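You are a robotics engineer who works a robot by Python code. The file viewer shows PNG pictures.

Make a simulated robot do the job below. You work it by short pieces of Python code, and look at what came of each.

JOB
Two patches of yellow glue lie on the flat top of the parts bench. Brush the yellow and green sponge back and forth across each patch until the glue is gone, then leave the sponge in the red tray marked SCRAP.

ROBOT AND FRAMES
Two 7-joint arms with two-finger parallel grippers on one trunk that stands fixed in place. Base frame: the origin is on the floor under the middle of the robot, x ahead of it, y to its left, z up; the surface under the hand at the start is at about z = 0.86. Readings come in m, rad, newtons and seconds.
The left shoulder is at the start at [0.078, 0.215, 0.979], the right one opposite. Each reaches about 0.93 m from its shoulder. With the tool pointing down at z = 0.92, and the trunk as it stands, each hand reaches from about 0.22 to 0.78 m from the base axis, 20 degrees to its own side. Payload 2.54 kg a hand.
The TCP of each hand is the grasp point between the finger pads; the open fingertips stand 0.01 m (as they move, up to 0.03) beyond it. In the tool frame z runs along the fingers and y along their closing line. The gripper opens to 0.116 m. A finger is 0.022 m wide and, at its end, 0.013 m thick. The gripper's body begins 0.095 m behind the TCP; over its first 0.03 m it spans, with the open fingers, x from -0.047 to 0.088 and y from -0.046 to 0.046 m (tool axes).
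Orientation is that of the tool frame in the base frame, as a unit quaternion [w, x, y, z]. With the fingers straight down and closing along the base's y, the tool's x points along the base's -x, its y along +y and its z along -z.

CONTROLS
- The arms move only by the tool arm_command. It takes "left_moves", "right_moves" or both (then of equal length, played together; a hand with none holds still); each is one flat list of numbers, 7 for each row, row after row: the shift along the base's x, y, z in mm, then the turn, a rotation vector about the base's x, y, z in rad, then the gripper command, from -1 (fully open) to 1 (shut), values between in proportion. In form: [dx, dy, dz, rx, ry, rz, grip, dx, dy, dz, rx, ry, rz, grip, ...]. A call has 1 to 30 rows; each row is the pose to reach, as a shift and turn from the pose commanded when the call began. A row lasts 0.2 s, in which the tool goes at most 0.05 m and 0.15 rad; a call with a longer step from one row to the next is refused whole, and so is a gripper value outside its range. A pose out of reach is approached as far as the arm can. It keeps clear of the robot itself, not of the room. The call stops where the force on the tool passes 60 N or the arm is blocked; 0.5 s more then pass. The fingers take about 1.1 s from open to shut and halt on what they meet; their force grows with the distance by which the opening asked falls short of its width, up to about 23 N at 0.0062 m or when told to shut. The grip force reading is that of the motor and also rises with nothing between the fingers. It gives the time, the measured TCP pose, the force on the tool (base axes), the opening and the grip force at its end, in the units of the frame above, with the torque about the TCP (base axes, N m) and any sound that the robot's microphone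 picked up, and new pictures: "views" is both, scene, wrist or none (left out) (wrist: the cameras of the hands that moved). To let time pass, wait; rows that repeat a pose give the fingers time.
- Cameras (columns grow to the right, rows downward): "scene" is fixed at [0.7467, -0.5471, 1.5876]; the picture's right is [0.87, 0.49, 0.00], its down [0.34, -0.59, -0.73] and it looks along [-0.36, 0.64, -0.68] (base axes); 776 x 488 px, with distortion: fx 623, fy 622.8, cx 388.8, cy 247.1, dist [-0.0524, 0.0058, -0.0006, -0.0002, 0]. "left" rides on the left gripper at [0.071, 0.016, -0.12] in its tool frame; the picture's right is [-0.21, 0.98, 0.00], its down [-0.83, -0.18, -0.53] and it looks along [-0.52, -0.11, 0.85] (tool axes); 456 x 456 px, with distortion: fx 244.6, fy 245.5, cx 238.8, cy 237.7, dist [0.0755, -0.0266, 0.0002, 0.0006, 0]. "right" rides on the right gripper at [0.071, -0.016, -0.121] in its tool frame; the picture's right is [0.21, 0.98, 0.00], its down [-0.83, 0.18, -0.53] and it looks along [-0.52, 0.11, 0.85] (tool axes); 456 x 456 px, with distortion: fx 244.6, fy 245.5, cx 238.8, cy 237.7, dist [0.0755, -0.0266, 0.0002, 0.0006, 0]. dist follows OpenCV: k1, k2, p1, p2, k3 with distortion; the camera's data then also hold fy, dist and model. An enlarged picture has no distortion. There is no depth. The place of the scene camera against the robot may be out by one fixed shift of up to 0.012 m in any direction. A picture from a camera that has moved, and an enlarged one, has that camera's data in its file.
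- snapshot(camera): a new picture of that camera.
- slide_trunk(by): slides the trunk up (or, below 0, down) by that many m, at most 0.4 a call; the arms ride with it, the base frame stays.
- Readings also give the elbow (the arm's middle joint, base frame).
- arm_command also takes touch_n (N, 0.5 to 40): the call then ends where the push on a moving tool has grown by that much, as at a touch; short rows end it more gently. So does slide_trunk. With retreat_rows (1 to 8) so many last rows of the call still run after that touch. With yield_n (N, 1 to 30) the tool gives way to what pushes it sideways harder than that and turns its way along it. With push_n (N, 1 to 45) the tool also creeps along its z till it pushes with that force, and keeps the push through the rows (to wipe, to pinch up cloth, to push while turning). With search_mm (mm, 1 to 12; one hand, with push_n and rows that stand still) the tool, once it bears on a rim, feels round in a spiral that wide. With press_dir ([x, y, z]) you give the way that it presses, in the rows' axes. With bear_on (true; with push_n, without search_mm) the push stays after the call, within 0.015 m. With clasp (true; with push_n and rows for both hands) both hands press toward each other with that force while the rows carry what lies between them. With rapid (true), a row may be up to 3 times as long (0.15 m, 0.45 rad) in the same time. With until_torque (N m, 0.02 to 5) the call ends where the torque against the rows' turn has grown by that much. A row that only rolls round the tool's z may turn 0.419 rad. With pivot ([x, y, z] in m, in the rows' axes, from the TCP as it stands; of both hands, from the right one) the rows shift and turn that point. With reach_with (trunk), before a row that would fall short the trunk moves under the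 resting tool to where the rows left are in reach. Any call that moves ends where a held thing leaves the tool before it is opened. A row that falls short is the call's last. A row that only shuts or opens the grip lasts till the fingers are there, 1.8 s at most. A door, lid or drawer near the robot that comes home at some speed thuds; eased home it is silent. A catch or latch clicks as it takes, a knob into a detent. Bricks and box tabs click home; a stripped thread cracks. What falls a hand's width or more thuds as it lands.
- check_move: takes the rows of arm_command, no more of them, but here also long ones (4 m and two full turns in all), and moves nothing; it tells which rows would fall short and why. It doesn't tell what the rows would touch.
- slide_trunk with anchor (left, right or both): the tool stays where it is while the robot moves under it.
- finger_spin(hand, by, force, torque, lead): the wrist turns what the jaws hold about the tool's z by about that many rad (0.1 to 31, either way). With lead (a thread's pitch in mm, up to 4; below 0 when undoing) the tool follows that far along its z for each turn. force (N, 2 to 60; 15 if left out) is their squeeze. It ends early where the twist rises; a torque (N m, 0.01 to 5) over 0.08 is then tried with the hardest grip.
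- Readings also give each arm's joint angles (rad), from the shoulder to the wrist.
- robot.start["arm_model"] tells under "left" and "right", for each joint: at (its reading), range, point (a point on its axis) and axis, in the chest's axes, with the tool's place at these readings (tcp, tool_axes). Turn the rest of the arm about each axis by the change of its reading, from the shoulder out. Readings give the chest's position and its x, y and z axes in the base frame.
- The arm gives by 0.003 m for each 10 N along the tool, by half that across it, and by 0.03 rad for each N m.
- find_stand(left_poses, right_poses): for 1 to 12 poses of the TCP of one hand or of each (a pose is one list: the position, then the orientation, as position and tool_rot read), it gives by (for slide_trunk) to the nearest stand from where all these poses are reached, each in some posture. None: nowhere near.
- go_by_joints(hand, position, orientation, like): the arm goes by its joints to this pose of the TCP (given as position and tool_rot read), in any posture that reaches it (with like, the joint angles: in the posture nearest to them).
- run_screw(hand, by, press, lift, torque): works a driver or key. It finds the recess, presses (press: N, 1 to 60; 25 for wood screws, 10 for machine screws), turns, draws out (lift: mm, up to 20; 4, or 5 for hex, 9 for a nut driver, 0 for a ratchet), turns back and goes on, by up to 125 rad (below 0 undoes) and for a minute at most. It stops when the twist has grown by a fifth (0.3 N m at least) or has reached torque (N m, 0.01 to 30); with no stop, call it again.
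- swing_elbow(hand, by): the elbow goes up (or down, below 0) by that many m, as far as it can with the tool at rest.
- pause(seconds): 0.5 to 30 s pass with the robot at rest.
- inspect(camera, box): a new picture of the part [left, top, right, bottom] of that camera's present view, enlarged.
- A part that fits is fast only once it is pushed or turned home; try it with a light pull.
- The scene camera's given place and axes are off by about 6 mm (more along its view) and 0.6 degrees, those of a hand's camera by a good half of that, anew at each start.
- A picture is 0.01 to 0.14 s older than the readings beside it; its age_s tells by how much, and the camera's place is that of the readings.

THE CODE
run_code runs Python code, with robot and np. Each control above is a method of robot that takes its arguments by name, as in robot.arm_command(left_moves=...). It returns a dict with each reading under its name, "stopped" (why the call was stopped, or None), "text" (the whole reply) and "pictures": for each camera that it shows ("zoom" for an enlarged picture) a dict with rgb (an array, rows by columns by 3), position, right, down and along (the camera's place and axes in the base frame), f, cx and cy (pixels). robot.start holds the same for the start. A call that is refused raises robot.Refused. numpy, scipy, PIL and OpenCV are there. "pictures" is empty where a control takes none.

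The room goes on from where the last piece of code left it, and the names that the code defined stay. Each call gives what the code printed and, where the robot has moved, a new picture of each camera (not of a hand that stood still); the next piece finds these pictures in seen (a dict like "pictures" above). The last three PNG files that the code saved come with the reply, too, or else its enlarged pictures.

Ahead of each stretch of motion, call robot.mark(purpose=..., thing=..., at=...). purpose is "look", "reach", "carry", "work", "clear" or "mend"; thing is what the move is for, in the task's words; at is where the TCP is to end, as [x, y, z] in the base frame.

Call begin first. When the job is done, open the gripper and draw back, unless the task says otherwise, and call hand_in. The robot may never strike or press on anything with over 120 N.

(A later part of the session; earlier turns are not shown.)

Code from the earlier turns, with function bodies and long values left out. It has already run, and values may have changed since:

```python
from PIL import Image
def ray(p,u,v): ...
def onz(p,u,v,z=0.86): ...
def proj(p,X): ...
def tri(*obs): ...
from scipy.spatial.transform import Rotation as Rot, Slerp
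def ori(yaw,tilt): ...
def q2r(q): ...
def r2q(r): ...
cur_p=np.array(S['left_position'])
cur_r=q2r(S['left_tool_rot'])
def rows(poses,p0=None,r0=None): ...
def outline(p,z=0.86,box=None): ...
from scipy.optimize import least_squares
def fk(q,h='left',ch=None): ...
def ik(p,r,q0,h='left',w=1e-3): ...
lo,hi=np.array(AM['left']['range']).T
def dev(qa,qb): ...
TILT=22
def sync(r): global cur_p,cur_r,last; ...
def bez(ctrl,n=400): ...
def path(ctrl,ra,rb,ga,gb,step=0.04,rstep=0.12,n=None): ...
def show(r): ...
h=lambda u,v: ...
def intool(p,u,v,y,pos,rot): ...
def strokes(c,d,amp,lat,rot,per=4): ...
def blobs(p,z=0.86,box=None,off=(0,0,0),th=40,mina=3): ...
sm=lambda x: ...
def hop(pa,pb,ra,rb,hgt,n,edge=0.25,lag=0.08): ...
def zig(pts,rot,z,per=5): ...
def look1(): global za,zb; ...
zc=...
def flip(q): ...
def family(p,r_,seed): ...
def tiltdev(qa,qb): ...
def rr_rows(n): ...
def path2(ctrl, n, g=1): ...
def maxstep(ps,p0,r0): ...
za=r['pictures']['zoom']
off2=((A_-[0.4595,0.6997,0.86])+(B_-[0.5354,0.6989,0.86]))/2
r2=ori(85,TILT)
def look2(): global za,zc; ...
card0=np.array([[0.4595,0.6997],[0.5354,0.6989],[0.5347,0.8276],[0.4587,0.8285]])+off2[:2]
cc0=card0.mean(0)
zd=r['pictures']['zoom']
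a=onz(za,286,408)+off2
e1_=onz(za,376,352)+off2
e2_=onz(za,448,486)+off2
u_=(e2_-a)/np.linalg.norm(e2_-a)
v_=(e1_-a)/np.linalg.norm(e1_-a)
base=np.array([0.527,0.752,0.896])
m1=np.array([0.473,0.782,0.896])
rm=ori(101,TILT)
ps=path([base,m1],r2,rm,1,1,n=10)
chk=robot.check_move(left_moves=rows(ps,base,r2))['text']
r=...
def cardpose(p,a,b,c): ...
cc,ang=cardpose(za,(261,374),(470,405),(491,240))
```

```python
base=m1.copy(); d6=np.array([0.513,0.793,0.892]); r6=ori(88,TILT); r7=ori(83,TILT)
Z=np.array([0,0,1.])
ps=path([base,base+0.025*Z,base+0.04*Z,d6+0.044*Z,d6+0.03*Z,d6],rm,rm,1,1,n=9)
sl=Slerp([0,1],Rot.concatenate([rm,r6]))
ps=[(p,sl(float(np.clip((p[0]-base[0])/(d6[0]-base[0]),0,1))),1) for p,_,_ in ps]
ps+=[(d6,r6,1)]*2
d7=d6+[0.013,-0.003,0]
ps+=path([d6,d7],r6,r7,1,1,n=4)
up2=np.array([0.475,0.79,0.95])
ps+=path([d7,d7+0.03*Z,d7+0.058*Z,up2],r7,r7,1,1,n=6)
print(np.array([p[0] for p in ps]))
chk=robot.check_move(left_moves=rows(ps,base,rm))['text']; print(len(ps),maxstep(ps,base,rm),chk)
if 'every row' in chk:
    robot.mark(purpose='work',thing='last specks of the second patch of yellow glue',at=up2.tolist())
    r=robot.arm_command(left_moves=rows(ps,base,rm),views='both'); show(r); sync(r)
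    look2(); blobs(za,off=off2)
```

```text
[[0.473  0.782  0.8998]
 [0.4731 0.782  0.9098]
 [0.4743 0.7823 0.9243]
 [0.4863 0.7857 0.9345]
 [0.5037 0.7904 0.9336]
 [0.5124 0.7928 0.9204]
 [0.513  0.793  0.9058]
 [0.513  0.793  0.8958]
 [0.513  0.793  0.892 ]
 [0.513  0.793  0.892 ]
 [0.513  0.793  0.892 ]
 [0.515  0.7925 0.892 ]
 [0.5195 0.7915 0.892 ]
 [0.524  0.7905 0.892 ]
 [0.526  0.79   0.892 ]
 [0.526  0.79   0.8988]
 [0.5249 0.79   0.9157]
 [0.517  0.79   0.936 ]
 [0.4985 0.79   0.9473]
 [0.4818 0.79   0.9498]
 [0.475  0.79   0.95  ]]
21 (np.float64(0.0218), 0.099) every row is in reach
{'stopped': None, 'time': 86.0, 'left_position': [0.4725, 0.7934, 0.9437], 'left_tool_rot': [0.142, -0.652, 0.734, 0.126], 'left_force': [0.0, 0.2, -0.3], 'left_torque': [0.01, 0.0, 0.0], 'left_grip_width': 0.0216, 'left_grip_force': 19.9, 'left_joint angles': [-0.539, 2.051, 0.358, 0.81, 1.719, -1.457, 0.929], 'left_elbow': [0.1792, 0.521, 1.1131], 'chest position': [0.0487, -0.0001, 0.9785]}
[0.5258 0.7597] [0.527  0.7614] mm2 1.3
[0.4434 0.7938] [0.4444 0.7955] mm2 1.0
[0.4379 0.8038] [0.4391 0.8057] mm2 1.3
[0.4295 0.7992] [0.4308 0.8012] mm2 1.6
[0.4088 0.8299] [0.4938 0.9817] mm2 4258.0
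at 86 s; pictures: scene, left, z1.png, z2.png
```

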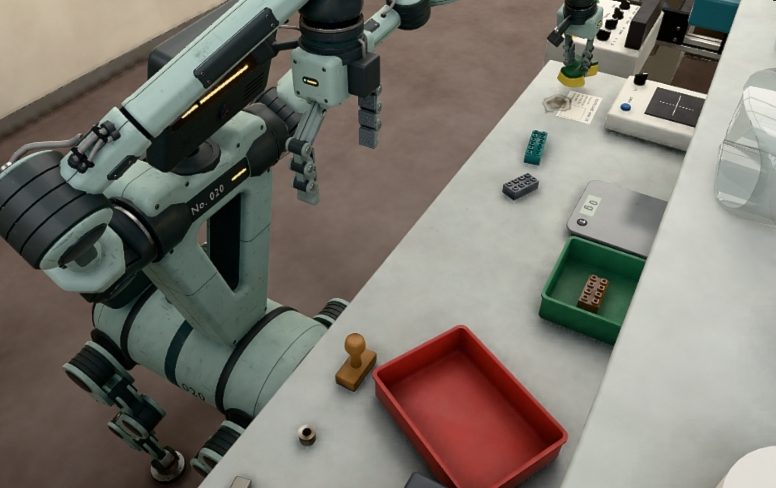

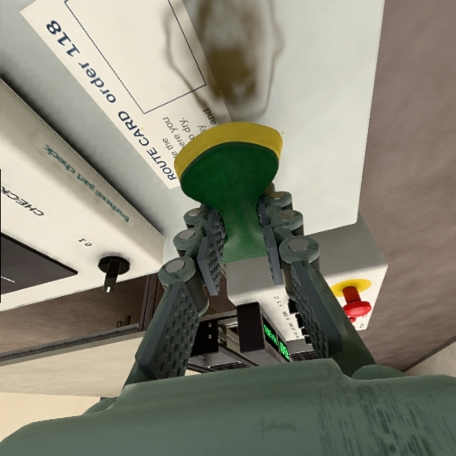

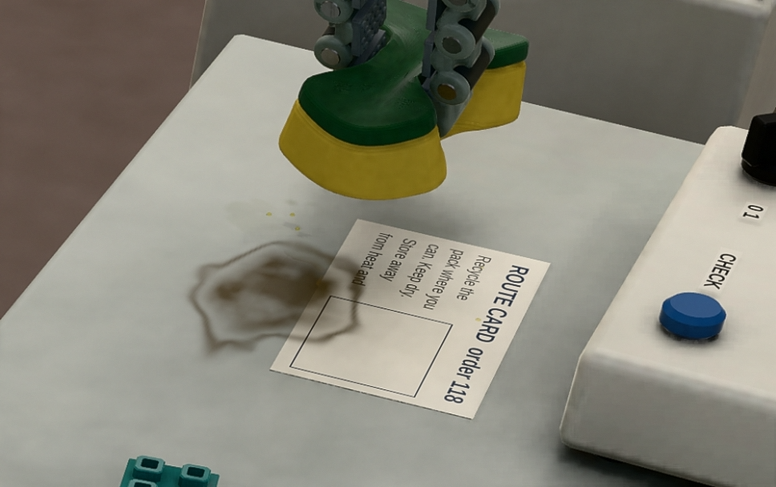

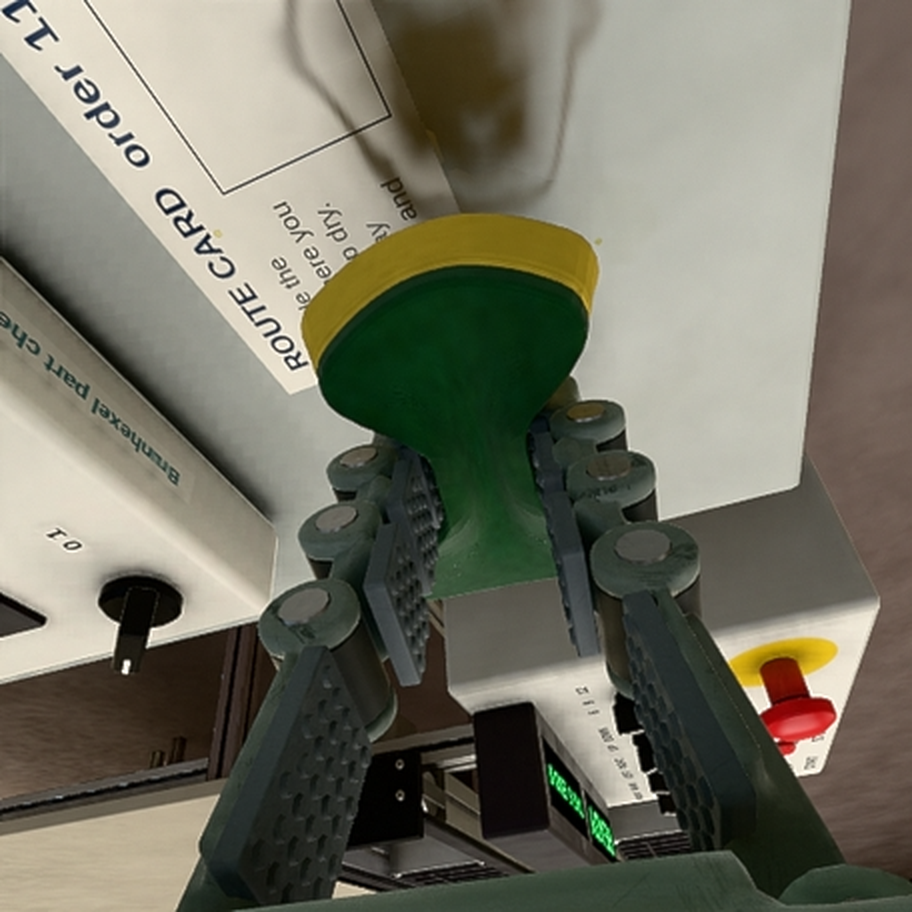

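```python
cc,ang=cardpose(za,(270,370),(472,418),(550,263))
base=np.array([0.4735,0.792,0.946]); d8=np.array([0.426,0.826,0.893]); r8=ori(88,TILT)
ps=path([base,d8+0.05*Z,d8+0.03*Z,d8],r7,r8,1,1,n=6)+[(d8,r8,1)]
ps+=zig([d8[:2],(0.426,0.838),(0.426,0.812),(0.426,0.838),(0.426,0.820)],r8,0.893,per=3)
e=ps[-1][0]; up3=np.array([0.405,0.775,0.955]); r9=ori(80,TILT)
ps+=path([e,e+0.03*Z,e+0.06*Z,up3],r8,r9,1,1,n=5)
chk=robot.check_move(left_moves=rows(ps,base,r7))['text']; print(len(ps),maxstep(ps,base,r7),chk)
if 'every row' in chk:
    robot.mark(purpose='work',thing='last specks of the second patch of yellow glue',at=up3.tolist())
    r=robot.arm_command(left_moves=rows(ps,base,r7),views='both'); show(r); sync(r)
    look2(); blobs(za,off=off2)
    r=robot.inspect(camera='scene',box=[410,165,560,265]); Image.fromarray(r['pictures']['zoom']['rgb']).save('z3.png')
```

```text
corners [0.4691 0.6851 0.86  ] [0.5449 0.6892 0.86  ] [0.5387 0.8168 0.86  ] [0.463  0.8128 0.86  ] shift [0.0074 0.0031] turn 2.5
24 (np.float64(0.0268), 0.041) every row is in reach
{'stopped': None, 'time': 91.4, 'left_position': [0.406, 0.7725, 0.9553], 'left_tool_rot': [0.146, -0.631, 0.752, 0.123], 'left_force': [0.5, 0.3, 0.2], 'left_torque': [0.0, -0.04, 0.02], 'left_grip_width': 0.0216, 'left_grip_force': 20.5, 'left_joint angles': [0.065, 1.861, 0.098, 1.171, 1.454, -1.623, 0.979], 'left_elbow': [0.0906, 0.5511, 1.0796], 'chest position': [0.0487, -0.0001, 0.9781]}
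[0.5258 0.7597] [0.527  0.7614] mm2 1.3
[0.4393 0.7879] [0.4403 0.7897] mm2 1.3
[0.4429 0.7909] [0.4442 0.7928] mm2 1.6
[0.3246 0.8313] [0.4171 0.9841] mm2 4684.0
at 91 s; pictures: scene, left, z1.png, z2.png, z3.png
```

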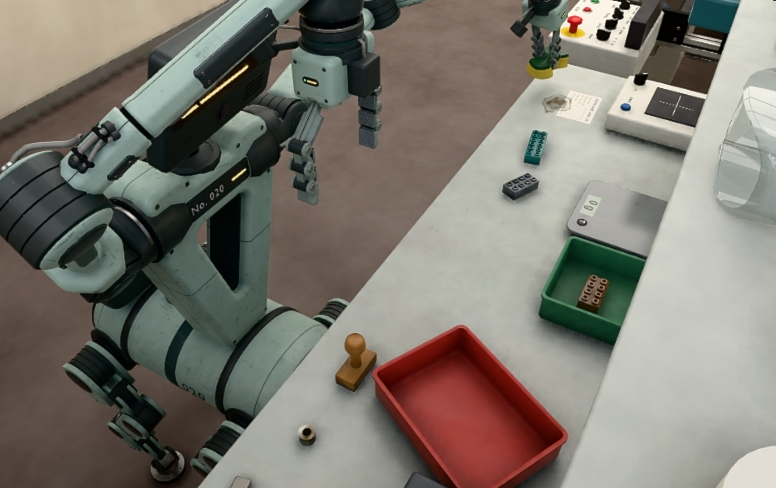

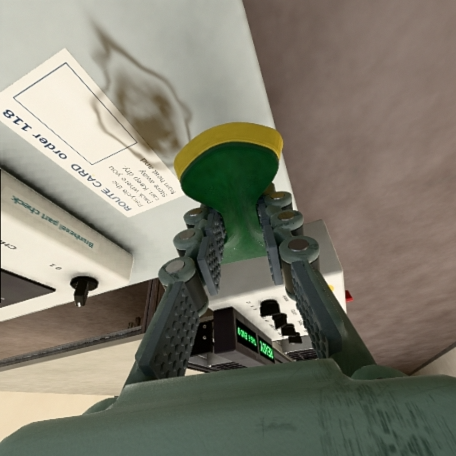

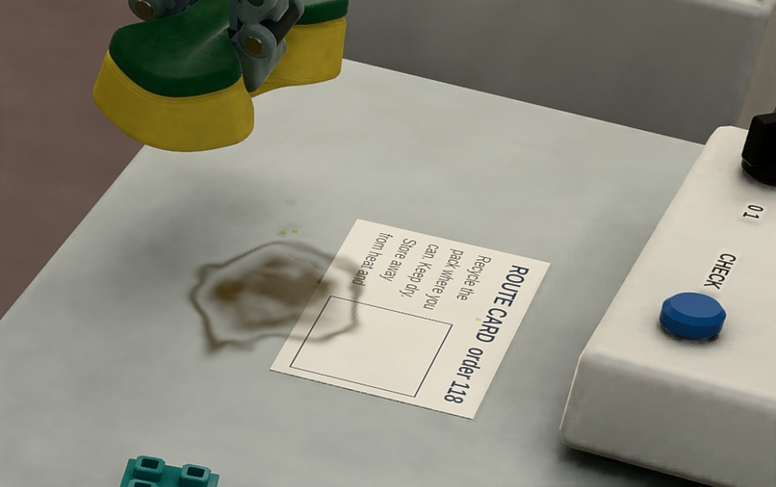

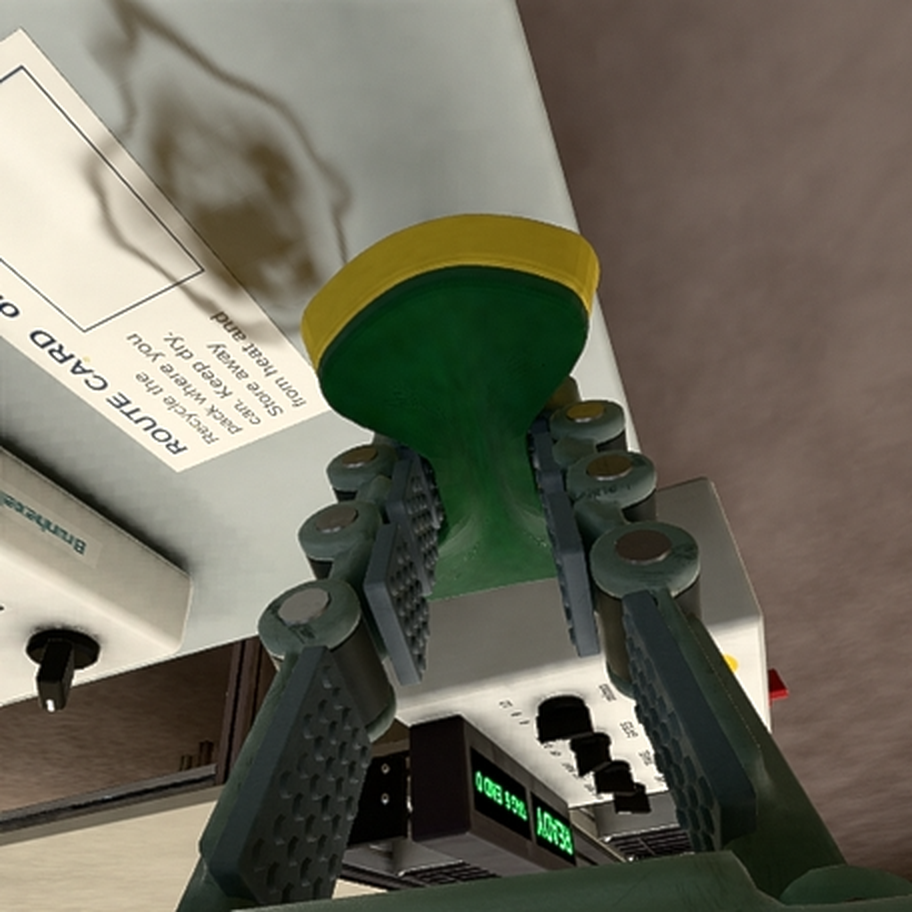

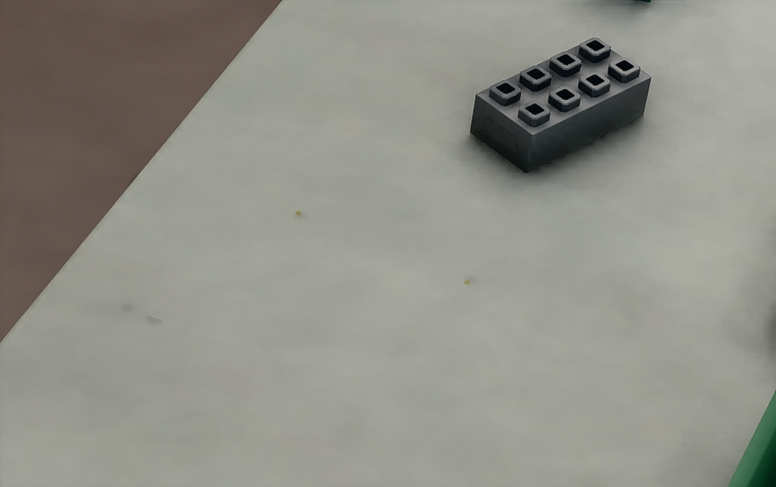

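```python
tr_top=np.array([0.598,-0.112,0.99]); rt=ori(-27.5,TILT); tr_put=np.array([0.605,-0.116,0.907])
def rrows(n,n0=6,n1=18,d=(-15,-150,0)):
    out=[]
    for i in range(1,n+1): out+=[float(x) for x in np.array(d)*sm((i-n0)/(n1-n0))]+[0,0,0,-1]
    return out
opts={}
for vx in (0.42,0.39,0.36,0.33):
  for yw in (75,55):
   for vz in (0.95,0.98):
    ps=path2([[*cur_p,80],[vx,0.64,vz,yw],[vx+0.01,0.48,vz,yw-15],[0.50,0.15,1.01,5],[*tr_top,-27.5]],30); opts[vx,yw,vz]=ps
    sub=ps[1::2]+[(tr_put,rt,1)]
    print(vx,yw,vz,maxstep(ps,cur_p,cur_r),robot.check_move(left_moves=rows(ps),right_moves=rrows(30))['text'][:150])
```

```text
0.42 75 0.95 (np.float64(0.0444), 0.113) left hand would fall short: row 22, 23, 24, 25, 26, 27, 28, 29, 30 (row 22: joint 2 at its end (1 is at the shoulder); short by 0.033 m and 0.07 rad; 
0.42 75 0.98 (np.float64(0.0443), 0.114) left hand would fall short: row 22, 23, 24, 25, 26, 27, 28, 29, 30 (row 22: joint 2 at its end (1 is at the shoulder); short by 0.034 m and 0.07 rad; 
0.42 55 0.95 (np.float64(0.0462), 0.085) left hand would fall short: row 22, 23, 24, 25, 26, 27, 28, 29, 30 (row 22: joint 2 at its end (1 is at the shoulder); short by 0.029 m and 0.052 rad;
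0.42 55 0.98 (np.float64(0.0462), 0.085) left hand would fall short: row 22, 23, 24, 25, 26, 27, 28, 29, 30 (row 22: joint 2 at its end (1 is at the shoulder); short by 0.03 m and 0.052 rad; 
0.39 75 0.95 (np.float64(0.0447), 0.113) left hand would fall short: row 22, 23, 24, 25, 26, 27, 28, 29, 30 (row 22: joint 2 at its end (1 is at the shoulder); short by 0.031 m and 0.07 rad; 
0.39 75 0.98 (np.float64(0.0447), 0.113) left hand would fall short: row 22, 23, 24, 25, 26, 27, 28, 29, 30 (row 22: joint 2 at its end (1 is at the shoulder); short by 0.033 m and 0.07 rad; 
0.39 55 0.95 (np.float64(0.0465), 0.084) left hand would fall short: row 22, 23, 24, 25, 26, 27, 28, 29, 30 (row 22: joint 2 at its end (1 is at the shoulder); short by 0.028 m and 0.052 rad;
0.39 55 0.98 (np.float64(0.0465), 0.084) left hand would fall short: row 22, 23, 24, 25, 26, 27, 28, 29, 30 (row 22: joint 2 at its end (1 is at the shoulder); short by 0.028 m and 0.052 rad;
0.36 75 0.95 (np.float64(0.0453), 0.112) left hand would fall short: row 22, 23, 24, 25, 26, 27, 28, 29, 30 (row 22: joint 2 at its end (1 is at the shoulder); short by 0.03 m and 0.07 rad; a
0.36 75 0.98 (np.float64(0.0453), 0.113) left hand would fall short: row 22, 23, 24, 25, 26, 27, 28, 29, 30 (row 22: joint 2 at its end (1 is at the shoulder); short by 0.03 m and 0.07 rad; a
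0.36 55 0.95 (np.float64(0.0471), 0.084) left hand would fall short: row 22, 23, 24, 25, 26, 27, 28, 29, 30 (row 22: joint 2 at its end (1 is at the shoulder); short by 0.026 m and 0.052 rad;
0.36 55 0.98 (np.float64(0.0471), 0.084) left hand would fall short: row 22, 23, 24, 25, 26, 27, 28, 29, 30 (row 22: joint 2 at its end (1 is at the shoulder); short by 0.026 m and 0.052 rad;
0.33 75 0.95 (np.float64(0.0462), 0.112) left hand would fall short: row 22, 23, 24, 25, 26, 27, 28, 29, 30 (row 22: joint 2 at its end (1 is at the shoulder); short by 0.026 m and 0.052 rad;
0.33 75 0.98 (np.float64(0.0462), 0.112) left hand would fall short: row 22, 23, 24, 25, 26, 27, 28, 29, 30 (row 22: joint 2 at its end (1 is at the shoulder); short by 0.028 m and 0.052 rad;
0.33 55 0.95 (np.float64(0.0479), 0.084) left hand would fall short: row 22, 23, 24, 25, 26, 27, 28, 29, 30 (row 22: joint 2 at its end (1 is at the shoulder); short by 0.023 m and 0.035 rad;
0.33 55 0.98 (np.float64(0.0479), 0.084) left hand would fall short: row 22, 23, 24, 25, 26, 27, 28, 29, 30 (row 22: joint 2 at its end (1 is at the shoulder); short by 0.024 m and 0.052 rad;
at 91 s; pictures: scene
```

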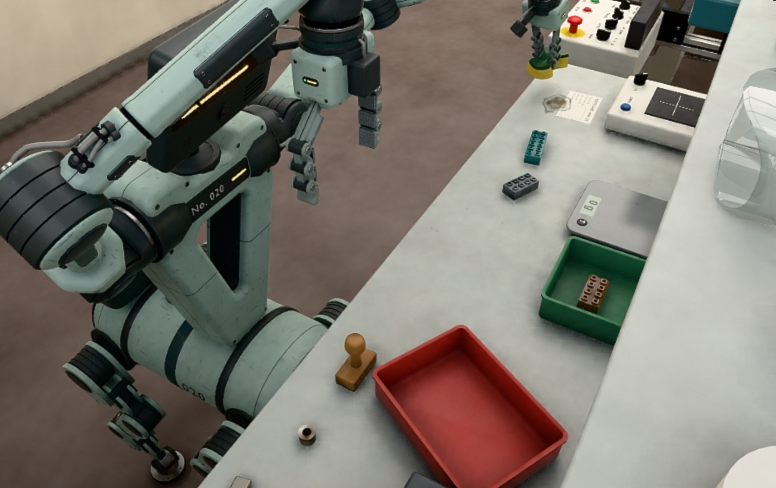

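```python
qn=np.array(last['left_joint angles'])
def ik_el(p,r_,ez,q0):
    def f(q):
        P_,R_,pts=fk(q); return np.r_[P_-p,0.3*(R_*r_.inv()).as_rotvec(),0.3*(pts[3][2]-ez),1e-4*(q-q0)]
    s=least_squares(f,np.clip(q0,lo+1e-3,hi-1e-3),bounds=(lo,hi),max_nfev=80); return s.x,np.linalg.norm(s.fun[:7])
for V,yw in [((0.40,0.58,0.95),40),((0.38,0.58,0.95),40),((0.36,0.58,0.95),40),((0.38,0.50,0.95),35)]:
    q=qn
    for p,r_,g in path2([[*cur_p,80],[*V,yw]],8): q,e=ik(p,r_,q)
    print('via',V,yw,q.round(2),fk(q)[2][3])
    for ez in np.arange(fk(q)[2][3][2]-0.01,0.955,-0.015):
        q,e=ik_el(np.array(V),ori(yw,TILT),ez,q); print('   ',q.round(2),fk(q)[2][3].round(3),round(e,4))
```

```text
via (0.4, 0.58, 0.95) 40 [ 0.79  1.95 -0.47  1.87  1.66 -1.55  0.79] [0.0049 0.5439 1.0773]
    [ 0.83  1.92 -0.49  1.87  1.64 -1.58  0.79] [0.008 0.547 1.067] 0.0
    [ 0.91  1.88 -0.52  1.87  1.6  -1.63  0.79] [0.014 0.552 1.052] 0.0
    [ 1.    1.83 -0.57  1.87  1.57 -1.69  0.79] [0.02  0.556 1.037] 0.0
    [ 1.12  1.79 -0.64  1.87  1.53 -1.74  0.79] [0.027 0.559 1.022] 0.0
    [ 1.29  1.75 -0.77  1.87  1.49 -1.79  0.79] [0.035 0.562 1.007] 0.0
    [ 1.53  1.72 -0.97  1.87  1.45 -1.84  0.78] [0.044 0.564 0.992] 0.0
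    [ 1.88  1.7  -1.28  1.87  1.41 -1.9   0.77] [0.053 0.565 0.977] 0.0
    [ 2.34  1.69 -1.69  1.87  1.37 -1.95  0.76] [0.064 0.565 0.962] 0.0
via (0.38, 0.58, 0.95) 40 [ 0.86  2.02 -0.55  1.91  1.7  -1.52  0.77] [-0.0174  0.5358  1.0844]
    [ 0.9   1.99 -0.57  1.91  1.68 -1.55  0.77] [-0.015  0.54   1.074] 0.0
    [ 0.97  1.95 -0.59  1.91  1.64 -1.61  0.78] [-0.01   0.545  1.059] 0.0
    [ 1.06  1.91 -0.64  1.91  1.61 -1.66  0.78] [-0.004  0.55   1.044] 0.0
    [ 1.16  1.87 -0.69  1.91  1.57 -1.71  0.78] [0.003 0.554 1.029] 0.0
    [ 1.28  1.83 -0.78  1.91  1.54 -1.76  0.78] [0.01  0.557 1.014] 0.0
    [ 1.45  1.79 -0.9   1.91  1.5  -1.81  0.78] [0.019 0.56  0.999] 0.0
    [ 1.66  1.76 -1.07  1.91  1.46 -1.87  0.77] [0.028 0.562 0.984] 0.0
    [ 1.94  1.74 -1.31  1.91  1.42 -1.92  0.76] [0.039 0.564 0.969] 0.0
via (0.36, 0.58, 0.95) 40 [ 0.92  2.08 -0.62  1.95  1.73 -1.5   0.75] [-0.0387  0.5271  1.0889]
    [ 0.96  2.05 -0.63  1.95  1.71 -1.53  0.75] [-0.036  0.531  1.079] 0.0
    [ 1.03  2.01 -0.66  1.95  1.67 -1.58  0.76] [-0.031  0.537  1.064] 0.0
    [ 1.11  1.97 -0.69  1.95  1.64 -1.64  0.76] [-0.026  0.543  1.049] 0.0
    [ 1.2   1.93 -0.74  1.95  1.61 -1.69  0.76] [-0.02   0.547  1.034] 0.0
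    [ 1.3   1.9  -0.8   1.95  1.57 -1.74  0.77] [-0.012  0.552  1.019] 0.0
    [ 1.43  1.86 -0.89  1.95  1.54 -1.79  0.76] [-0.004  0.555  1.004] 0.0
    [ 1.59  1.83 -1.    1.95  1.5  -1.85  0.76] [0.005 0.558 0.989] 0.0
    [ 1.78  1.81 -1.15  1.95  1.46 -1.9   0.76] [0.015 0.56  0.974] 0.0
    [ 2.02  1.79 -1.35  1.95  1.42 -1.96  0.75] [0.026 0.561 0.959] 0.0
via (0.38, 0.5, 0.95) 35 [ 0.85  1.99 -0.44  2.1   1.74 -1.57  0.91] [-0.0091  0.5391  1.0814]
    [ 0.88  1.95 -0.45  2.1   1.72 -1.6   0.91] [-0.005  0.543  1.071] 0.0
    [ 0.95  1.91 -0.48  2.1   1.69 -1.65  0.92] [0.002 0.549 1.056] 0.0
    [ 1.03  1.86 -0.53  2.1   1.66 -1.71  0.92] [0.009 0.553 1.041] 0.0
    [ 1.13  1.82 -0.59  2.1   1.63 -1.76  0.93] [0.017 0.557 1.026] 0.0
    [ 1.27  1.78 -0.7   2.1   1.6  -1.81  0.93] [0.027 0.561 1.011] 0.0
    [ 1.48  1.74 -0.87  2.1   1.57 -1.87  0.93] [0.036 0.563 0.996] 0.0
    [ 1.78  1.71 -1.13  2.1   1.54 -1.93  0.93] [0.047 0.565 0.981] 0.0
    [ 2.2   1.7  -1.51  2.1   1.51 -1.98  0.93] [0.059 0.565 0.966] 0.0
at 91 s; pictures: none, as the robot has not moved
```

```python
V=np.array([0.385,0.57,0.952]); rv=ori(40,TILT)
ps=path([up3,V],r9,rv,1,1,n=8); print(maxstep(ps,up3,r9))
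robot.mark(purpose='carry',thing='yellow and green sponge, to the red tray marked SCRAP',at=tr_put.tolist())
r=robot.arm_command(left_moves=rows(ps,up3,r9)); show(r); sync(r)
def to_tray(): 
    ps=path2([[*V,40],[0.44,0.44,0.96,30],[0.52,0.15,1.01,0],[*tr_top,-27.5]],25)
    return ps,robot.check_move(left_moves=rows(ps+[(tr_put,rt,1)],V,rv),right_moves=rrows(26,2,12))['text']
ps,chk=to_tray(); print(chk)
if 'every row' not in chk:
    r=robot.swing_elbow(hand='left',by=float(0.975-last['left_elbow'][2])); print(r['text']); sync(r)
    ps,chk=to_tray(); print(maxstep(ps,V,rv),chk)
```

```text
(np.float64(0.0378), 0.128)
{'stopped': None, 'time': 93.4, 'left_position': [0.3866, 0.5679, 0.9529], 'left_tool_rot': [0.177, -0.338, 0.922, 0.064], 'left_force': [0.1, -0.7, -1.1], 'left_torque': [-0.02, -0.02, -0.02], 'left_grip_width': 0.0216, 'left_grip_force': 19.9, 'left_joint angles': [0.885, 1.946, -0.515, 1.92, 1.662, -1.6, 0.812], 'left_elbow': [-0.0043, 0.5439, 1.0696], 'chest position': [0.0487, -0.0001, 0.9788]}
every row is in reach
at 93 s; pictures: scene, left
```

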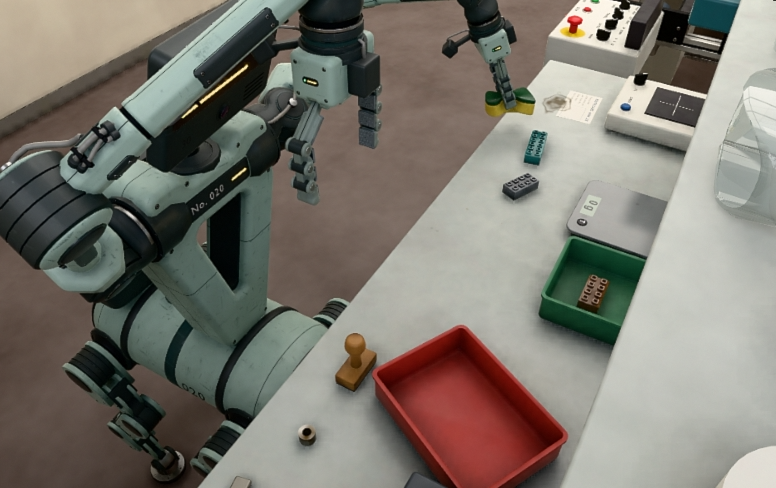

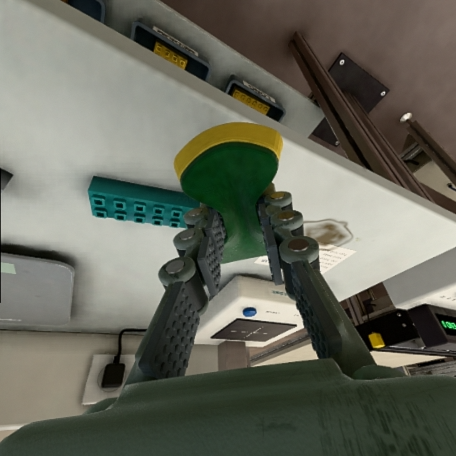

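```python
for c1_ in [(0.44,0.44,0.96,30),(0.42,0.44,0.96,30),(0.46,0.44,0.96,30),(0.44,0.44,0.98,30),(0.44,0.44,0.95,30),(0.44,0.44,0.96,20),(0.44,0.44,0.96,40),(0.47,0.50,0.97,30),(0.40,0.40,0.97,30)]:
    ps=path2([[*V,40],c1_,[0.52,0.15,1.01,0],[*tr_top,-27.5]],25)
    print(c1_,maxstep(ps,V,rv),robot.check_move(left_moves=rows(ps+[(tr_put,rt,1)],V,rv),right_moves=rrows(26,2,12))['text'][:110])
```

```text
(0.44, 0.44, 0.96, 30) (np.float64(0.0429), 0.073) every row is in reach
(0.42, 0.44, 0.96, 30) (np.float64(0.0429), 0.072) every row is in reach
(0.46, 0.44, 0.96, 30) (np.float64(0.0429), 0.073) every row is in reach
(0.44, 0.44, 0.98, 30) (np.float64(0.0429), 0.073) every row is in reach
(0.44, 0.44, 0.95, 30) (np.float64(0.0429), 0.073) every row is in reach
(0.44, 0.44, 0.96, 20) (np.float64(0.0433), 0.064) every row is in reach
(0.44, 0.44, 0.96, 40) (np.float64(0.0426), 0.081) every row is in reach
(0.47, 0.5, 0.97, 30) (np.float64(0.0433), 0.069) every row is in reach
(0.4, 0.4, 0.97, 30) (np.float64(0.0429), 0.075) every row is in reach
at 93 s; pictures: scene
```

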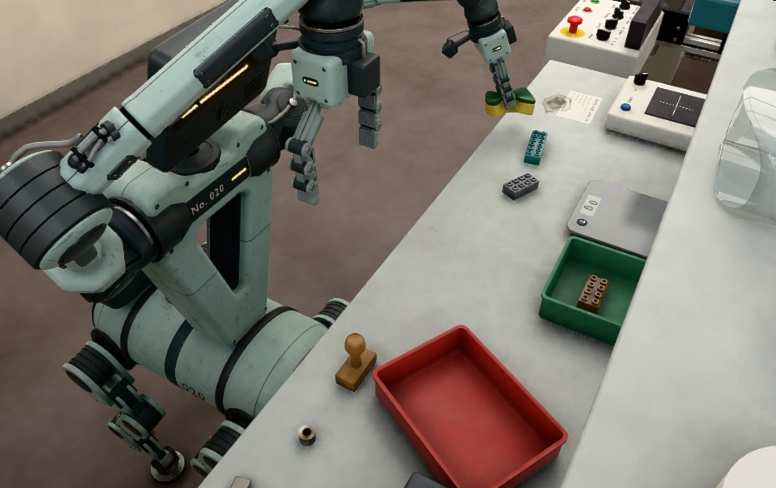

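```python
ps=path2([[*V,40],(0.44,0.44,0.98,30),[0.52,0.15,1.01,0],[*tr_top,-27.5]],25)
chk=robot.check_move(left_moves=rows(ps,V,rv),right_moves=rrows(25,2,12))['text']; print(chk)
if 'every row' in chk:
    robot.mark(purpose='carry',thing='yellow and green sponge, to the red tray marked SCRAP',at=tr_put.tolist())
    r=robot.arm_command(left_moves=rows(ps,V,rv),right_moves=rrows(25,2,12),views='both'); print(r['text']); sync(r)
    L7=r['pictures']['left']; Image.fromarray(L7['rgb']).resize((912,912),Image.LANCZOS).save('z1.png')
```

```text
every row is in reach
time: 101.1
left_position: [0.5985, -0.111, 0.9893]
left_tool_rot: [0.185, 0.229, 0.954, -0.046]
left_force: [-0.2, -0.1, -1.4]
left_torque: [0.01, -0.01, 0.02]
left_grip_width: 0.0216
left_grip_force: 19.9
left_joint angles: [2.042, 0.117, -1.566, 1.297, 1.752, -1.463, 0.738]
left_elbow: [0.3893, 0.2376, 1.1371]
right_position: [0.3884, -0.2109, 1.1646]
right_tool_rot: [0.0, 0.001, 1.0, 0.0]
right_force: [0.2, -0.8, 0.3]
right_torque: [0.0, -0.01, -0.04]
right_grip_width: 0.1157
right_grip_force: 0.0
right_joint angles: [2.806, 0.698, -2.018, 1.546, -0.665, 2.009, -2.302]
right_elbow: [0.177, -0.4243, 1.2397]
left joints allow a turn about the tool's z of: [3.665, -2.269]
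right joints allow a turn about the tool's z of: [5.411, -0.698]
trunk travel left (down, up): [-0.216, 0.073]
chest position: [0.0487, -0.0001, 0.9786]
chest axes: [[1.0, 0.0, 0.0], [0.0, 1.0, 0.0], [0.0, 0.0, 1.0]]
at 101 s; pictures: scene, right, left, z1.png
```

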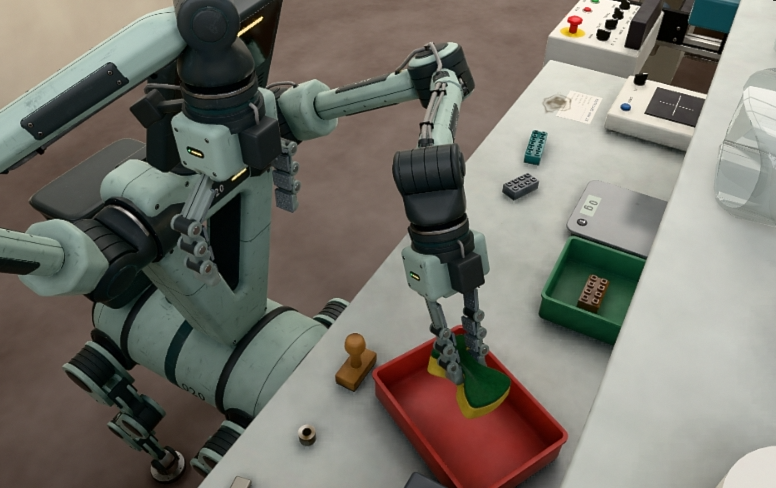

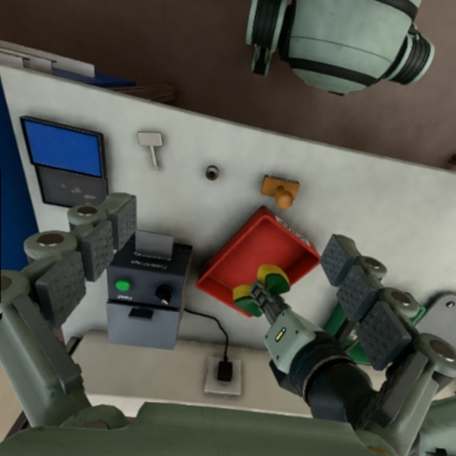

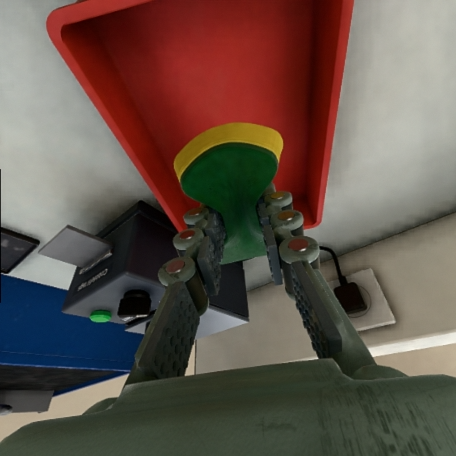

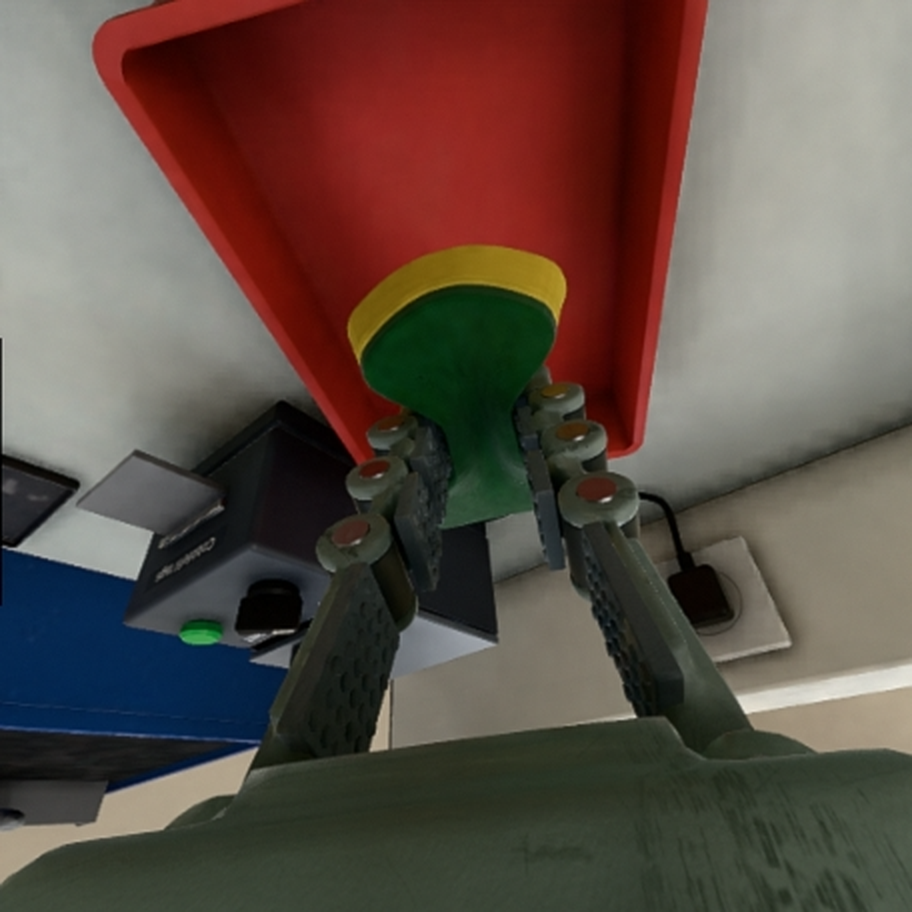

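```python
nt=rt.apply([0,1,0])
g=[float((onz(L7,*h(*uv),0.918)-tr_put)@nt) for uv in [(100,75),(350,458),(708,5),(643,440)]]; print(g)
put=tr_put+nt*np.mean(g); put[2]=0.908; print(put)
ps=path([tr_top,put+0.04*Z,put],rt,rt,1,1,n=6)
robot.mark(purpose='carry',thing='yellow and green sponge, into the red tray marked SCRAP',at=put.tolist())
r=robot.arm_command(left_moves=rows(ps,tr_top,rt)); show(r); sync(r)
if r['stopped'] is None:
    robot.mark(purpose='clear',thing='yellow and green sponge',at=[0.53,-0.03,1.06])
    r=robot.arm_command(left_moves=rows([(put,rt,-0.35)],put,rt),views='both'); show(r); sync(r)
```

```text
[-0.06989260654080443, -0.07228585210235024, 0.0756583260152753, 0.07424798607534004]
[ 0.6059 -0.1143  0.908 ]
{'stopped': None, 'time': 102.7, 'left_position': [0.606, -0.1161, 0.9096], 'left_tool_rot': [0.185, 0.229, 0.954, -0.046], 'left_force': [-0.8, 0.2, 0.7], 'left_torque': [-0.02, 0.0, 0.01], 'left_grip_width': 0.0216, 'left_grip_force': 19.9, 'left_joint angles': [1.948, 0.133, -1.649, 1.389, 1.67, -1.339, 0.805], 'left_elbow': [0.4063, 0.2414, 1.1093], 'chest position': [0.0472, 0.0007, 0.9783]}
{'stopped': None, 'time': 104.0, 'left_position': [0.606, -0.116, 0.9093], 'left_tool_rot': [0.185, 0.229, 0.954, -0.046], 'left_force': [-0.5, 0.5, -0.5], 'left_torque': [0.04, 0.0, 0.0], 'left_grip_width': 0.0781, 'left_grip_force': 0.1, 'left_joint angles': [1.948, 0.134, -1.649, 1.391, 1.67, -1.339, 0.805], 'left_elbow': [0.4042, 0.2425, 1.1026], 'chest position': [0.0473, 0.0007, 0.9782]}
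at 104 s; pictures: scene, left
```

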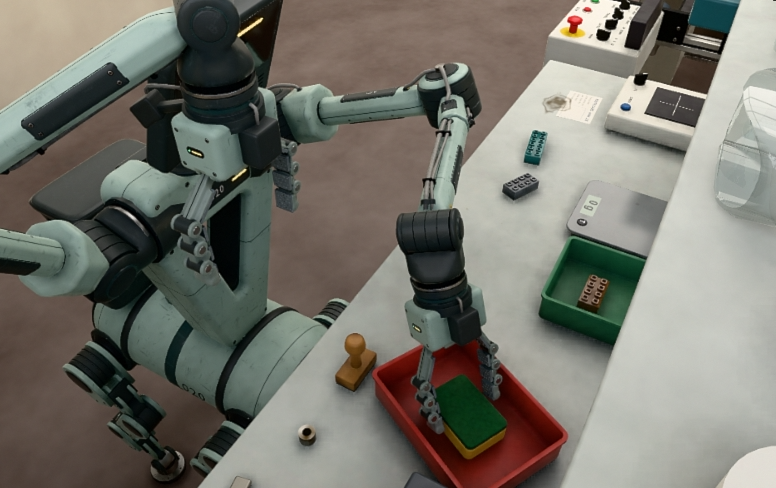

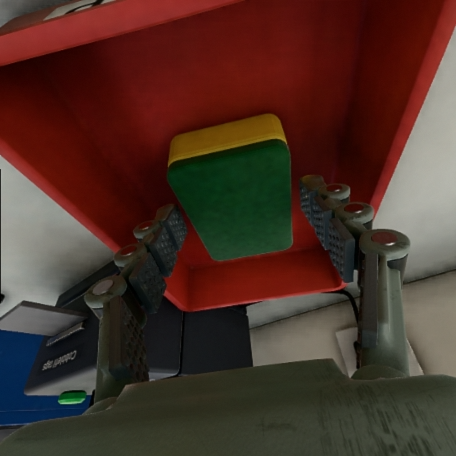

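```python
end=np.array([0.53,0.0,1.06]); re_=ori(-18,TILT)
ps=path([put,put+[-0.005,0.003,0.07],put+[-0.02,0.015,0.13],end],rt,re_,-0.35,-0.35,n=9)
ps=[(p,r_,float(-0.35-0.65*np.clip((p[2]-0.97)/0.08,0,1))) for p,r_,_ in ps]
chk=robot.check_move(left_moves=rows(ps,put,rt))['text']; print(chk)
if 'every row' in chk:
    robot.mark(purpose='clear',thing='yellow and green sponge',at=end.tolist())
    r=robot.arm_command(left_moves=rows(ps,put,rt),views='both'); show(r); sync(r)
for i,b in enumerate([[515,55,635,135],[400,160,580,280],[330,310,590,488]]):
    Image.fromarray(robot.inspect(camera='scene',box=b)['pictures']['zoom']['rgb']).save(f'z{i+1}.png')
```

```text
every row is in reach
{'stopped': None, 'time': 106.3, 'left_position': [0.5297, 0.0006, 1.0615], 'left_tool_rot': [0.188, 0.152, 0.97, -0.03], 'left_force': [0.2, -0.4, 0.1], 'left_torque': [-0.02, -0.02, 0.0], 'left_grip_width': 0.1161, 'left_grip_force': 0.0, 'left_joint angles': [2.208, 0.407, -1.511, 1.597, 1.868, -1.618, 0.93], 'left_elbow': [0.3428, 0.3369, 1.1749], 'chest position': [0.0469, -0.0002, 0.9803]}
at 106 s; pictures: scene, left, z1.png, z2.png, z3.png
```

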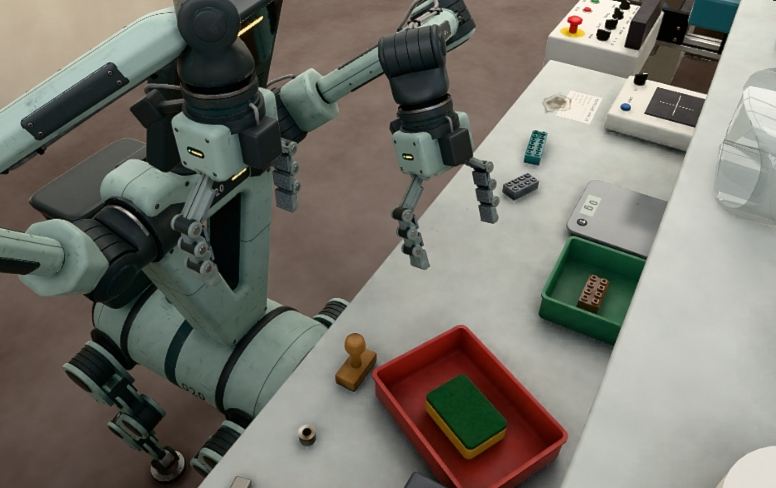

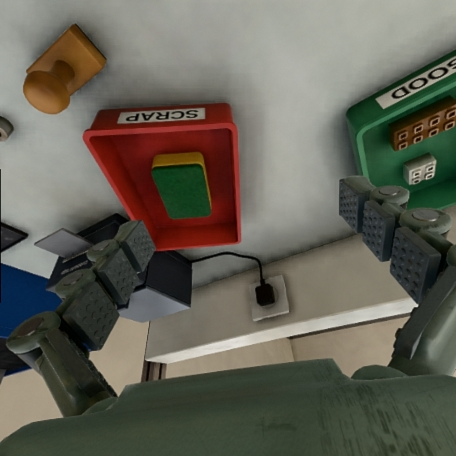

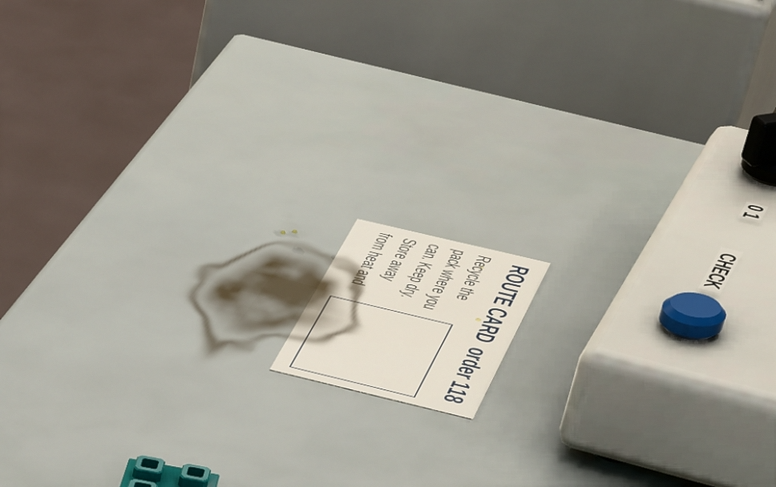

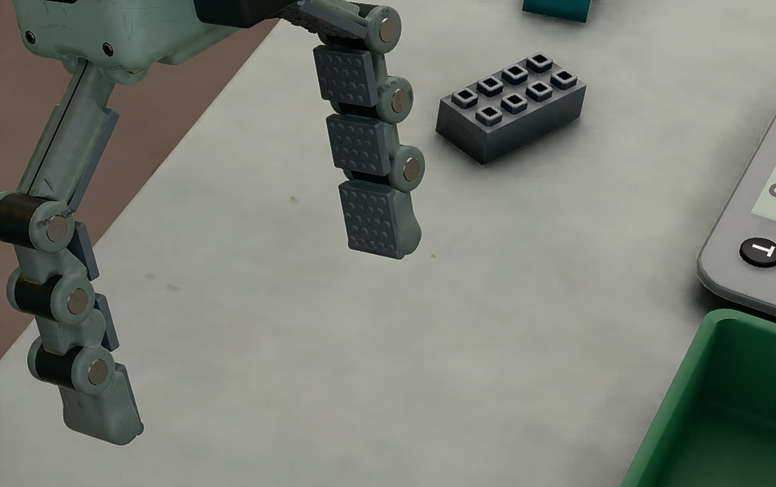

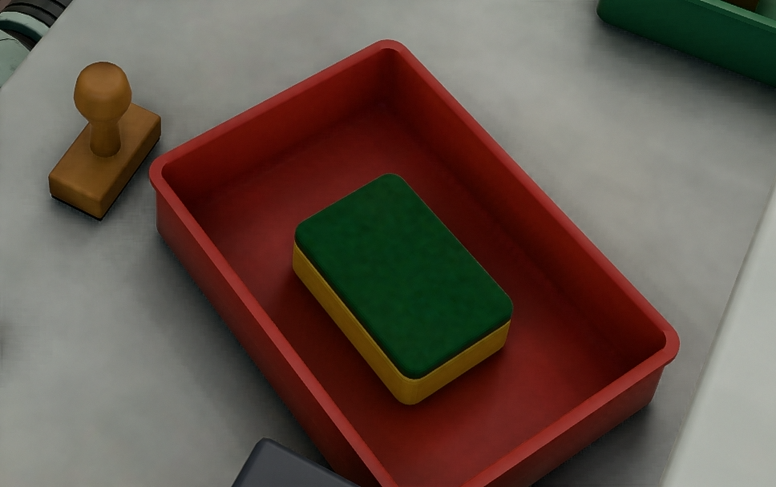

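Request:
hand_in()

```text
Handed in.
```

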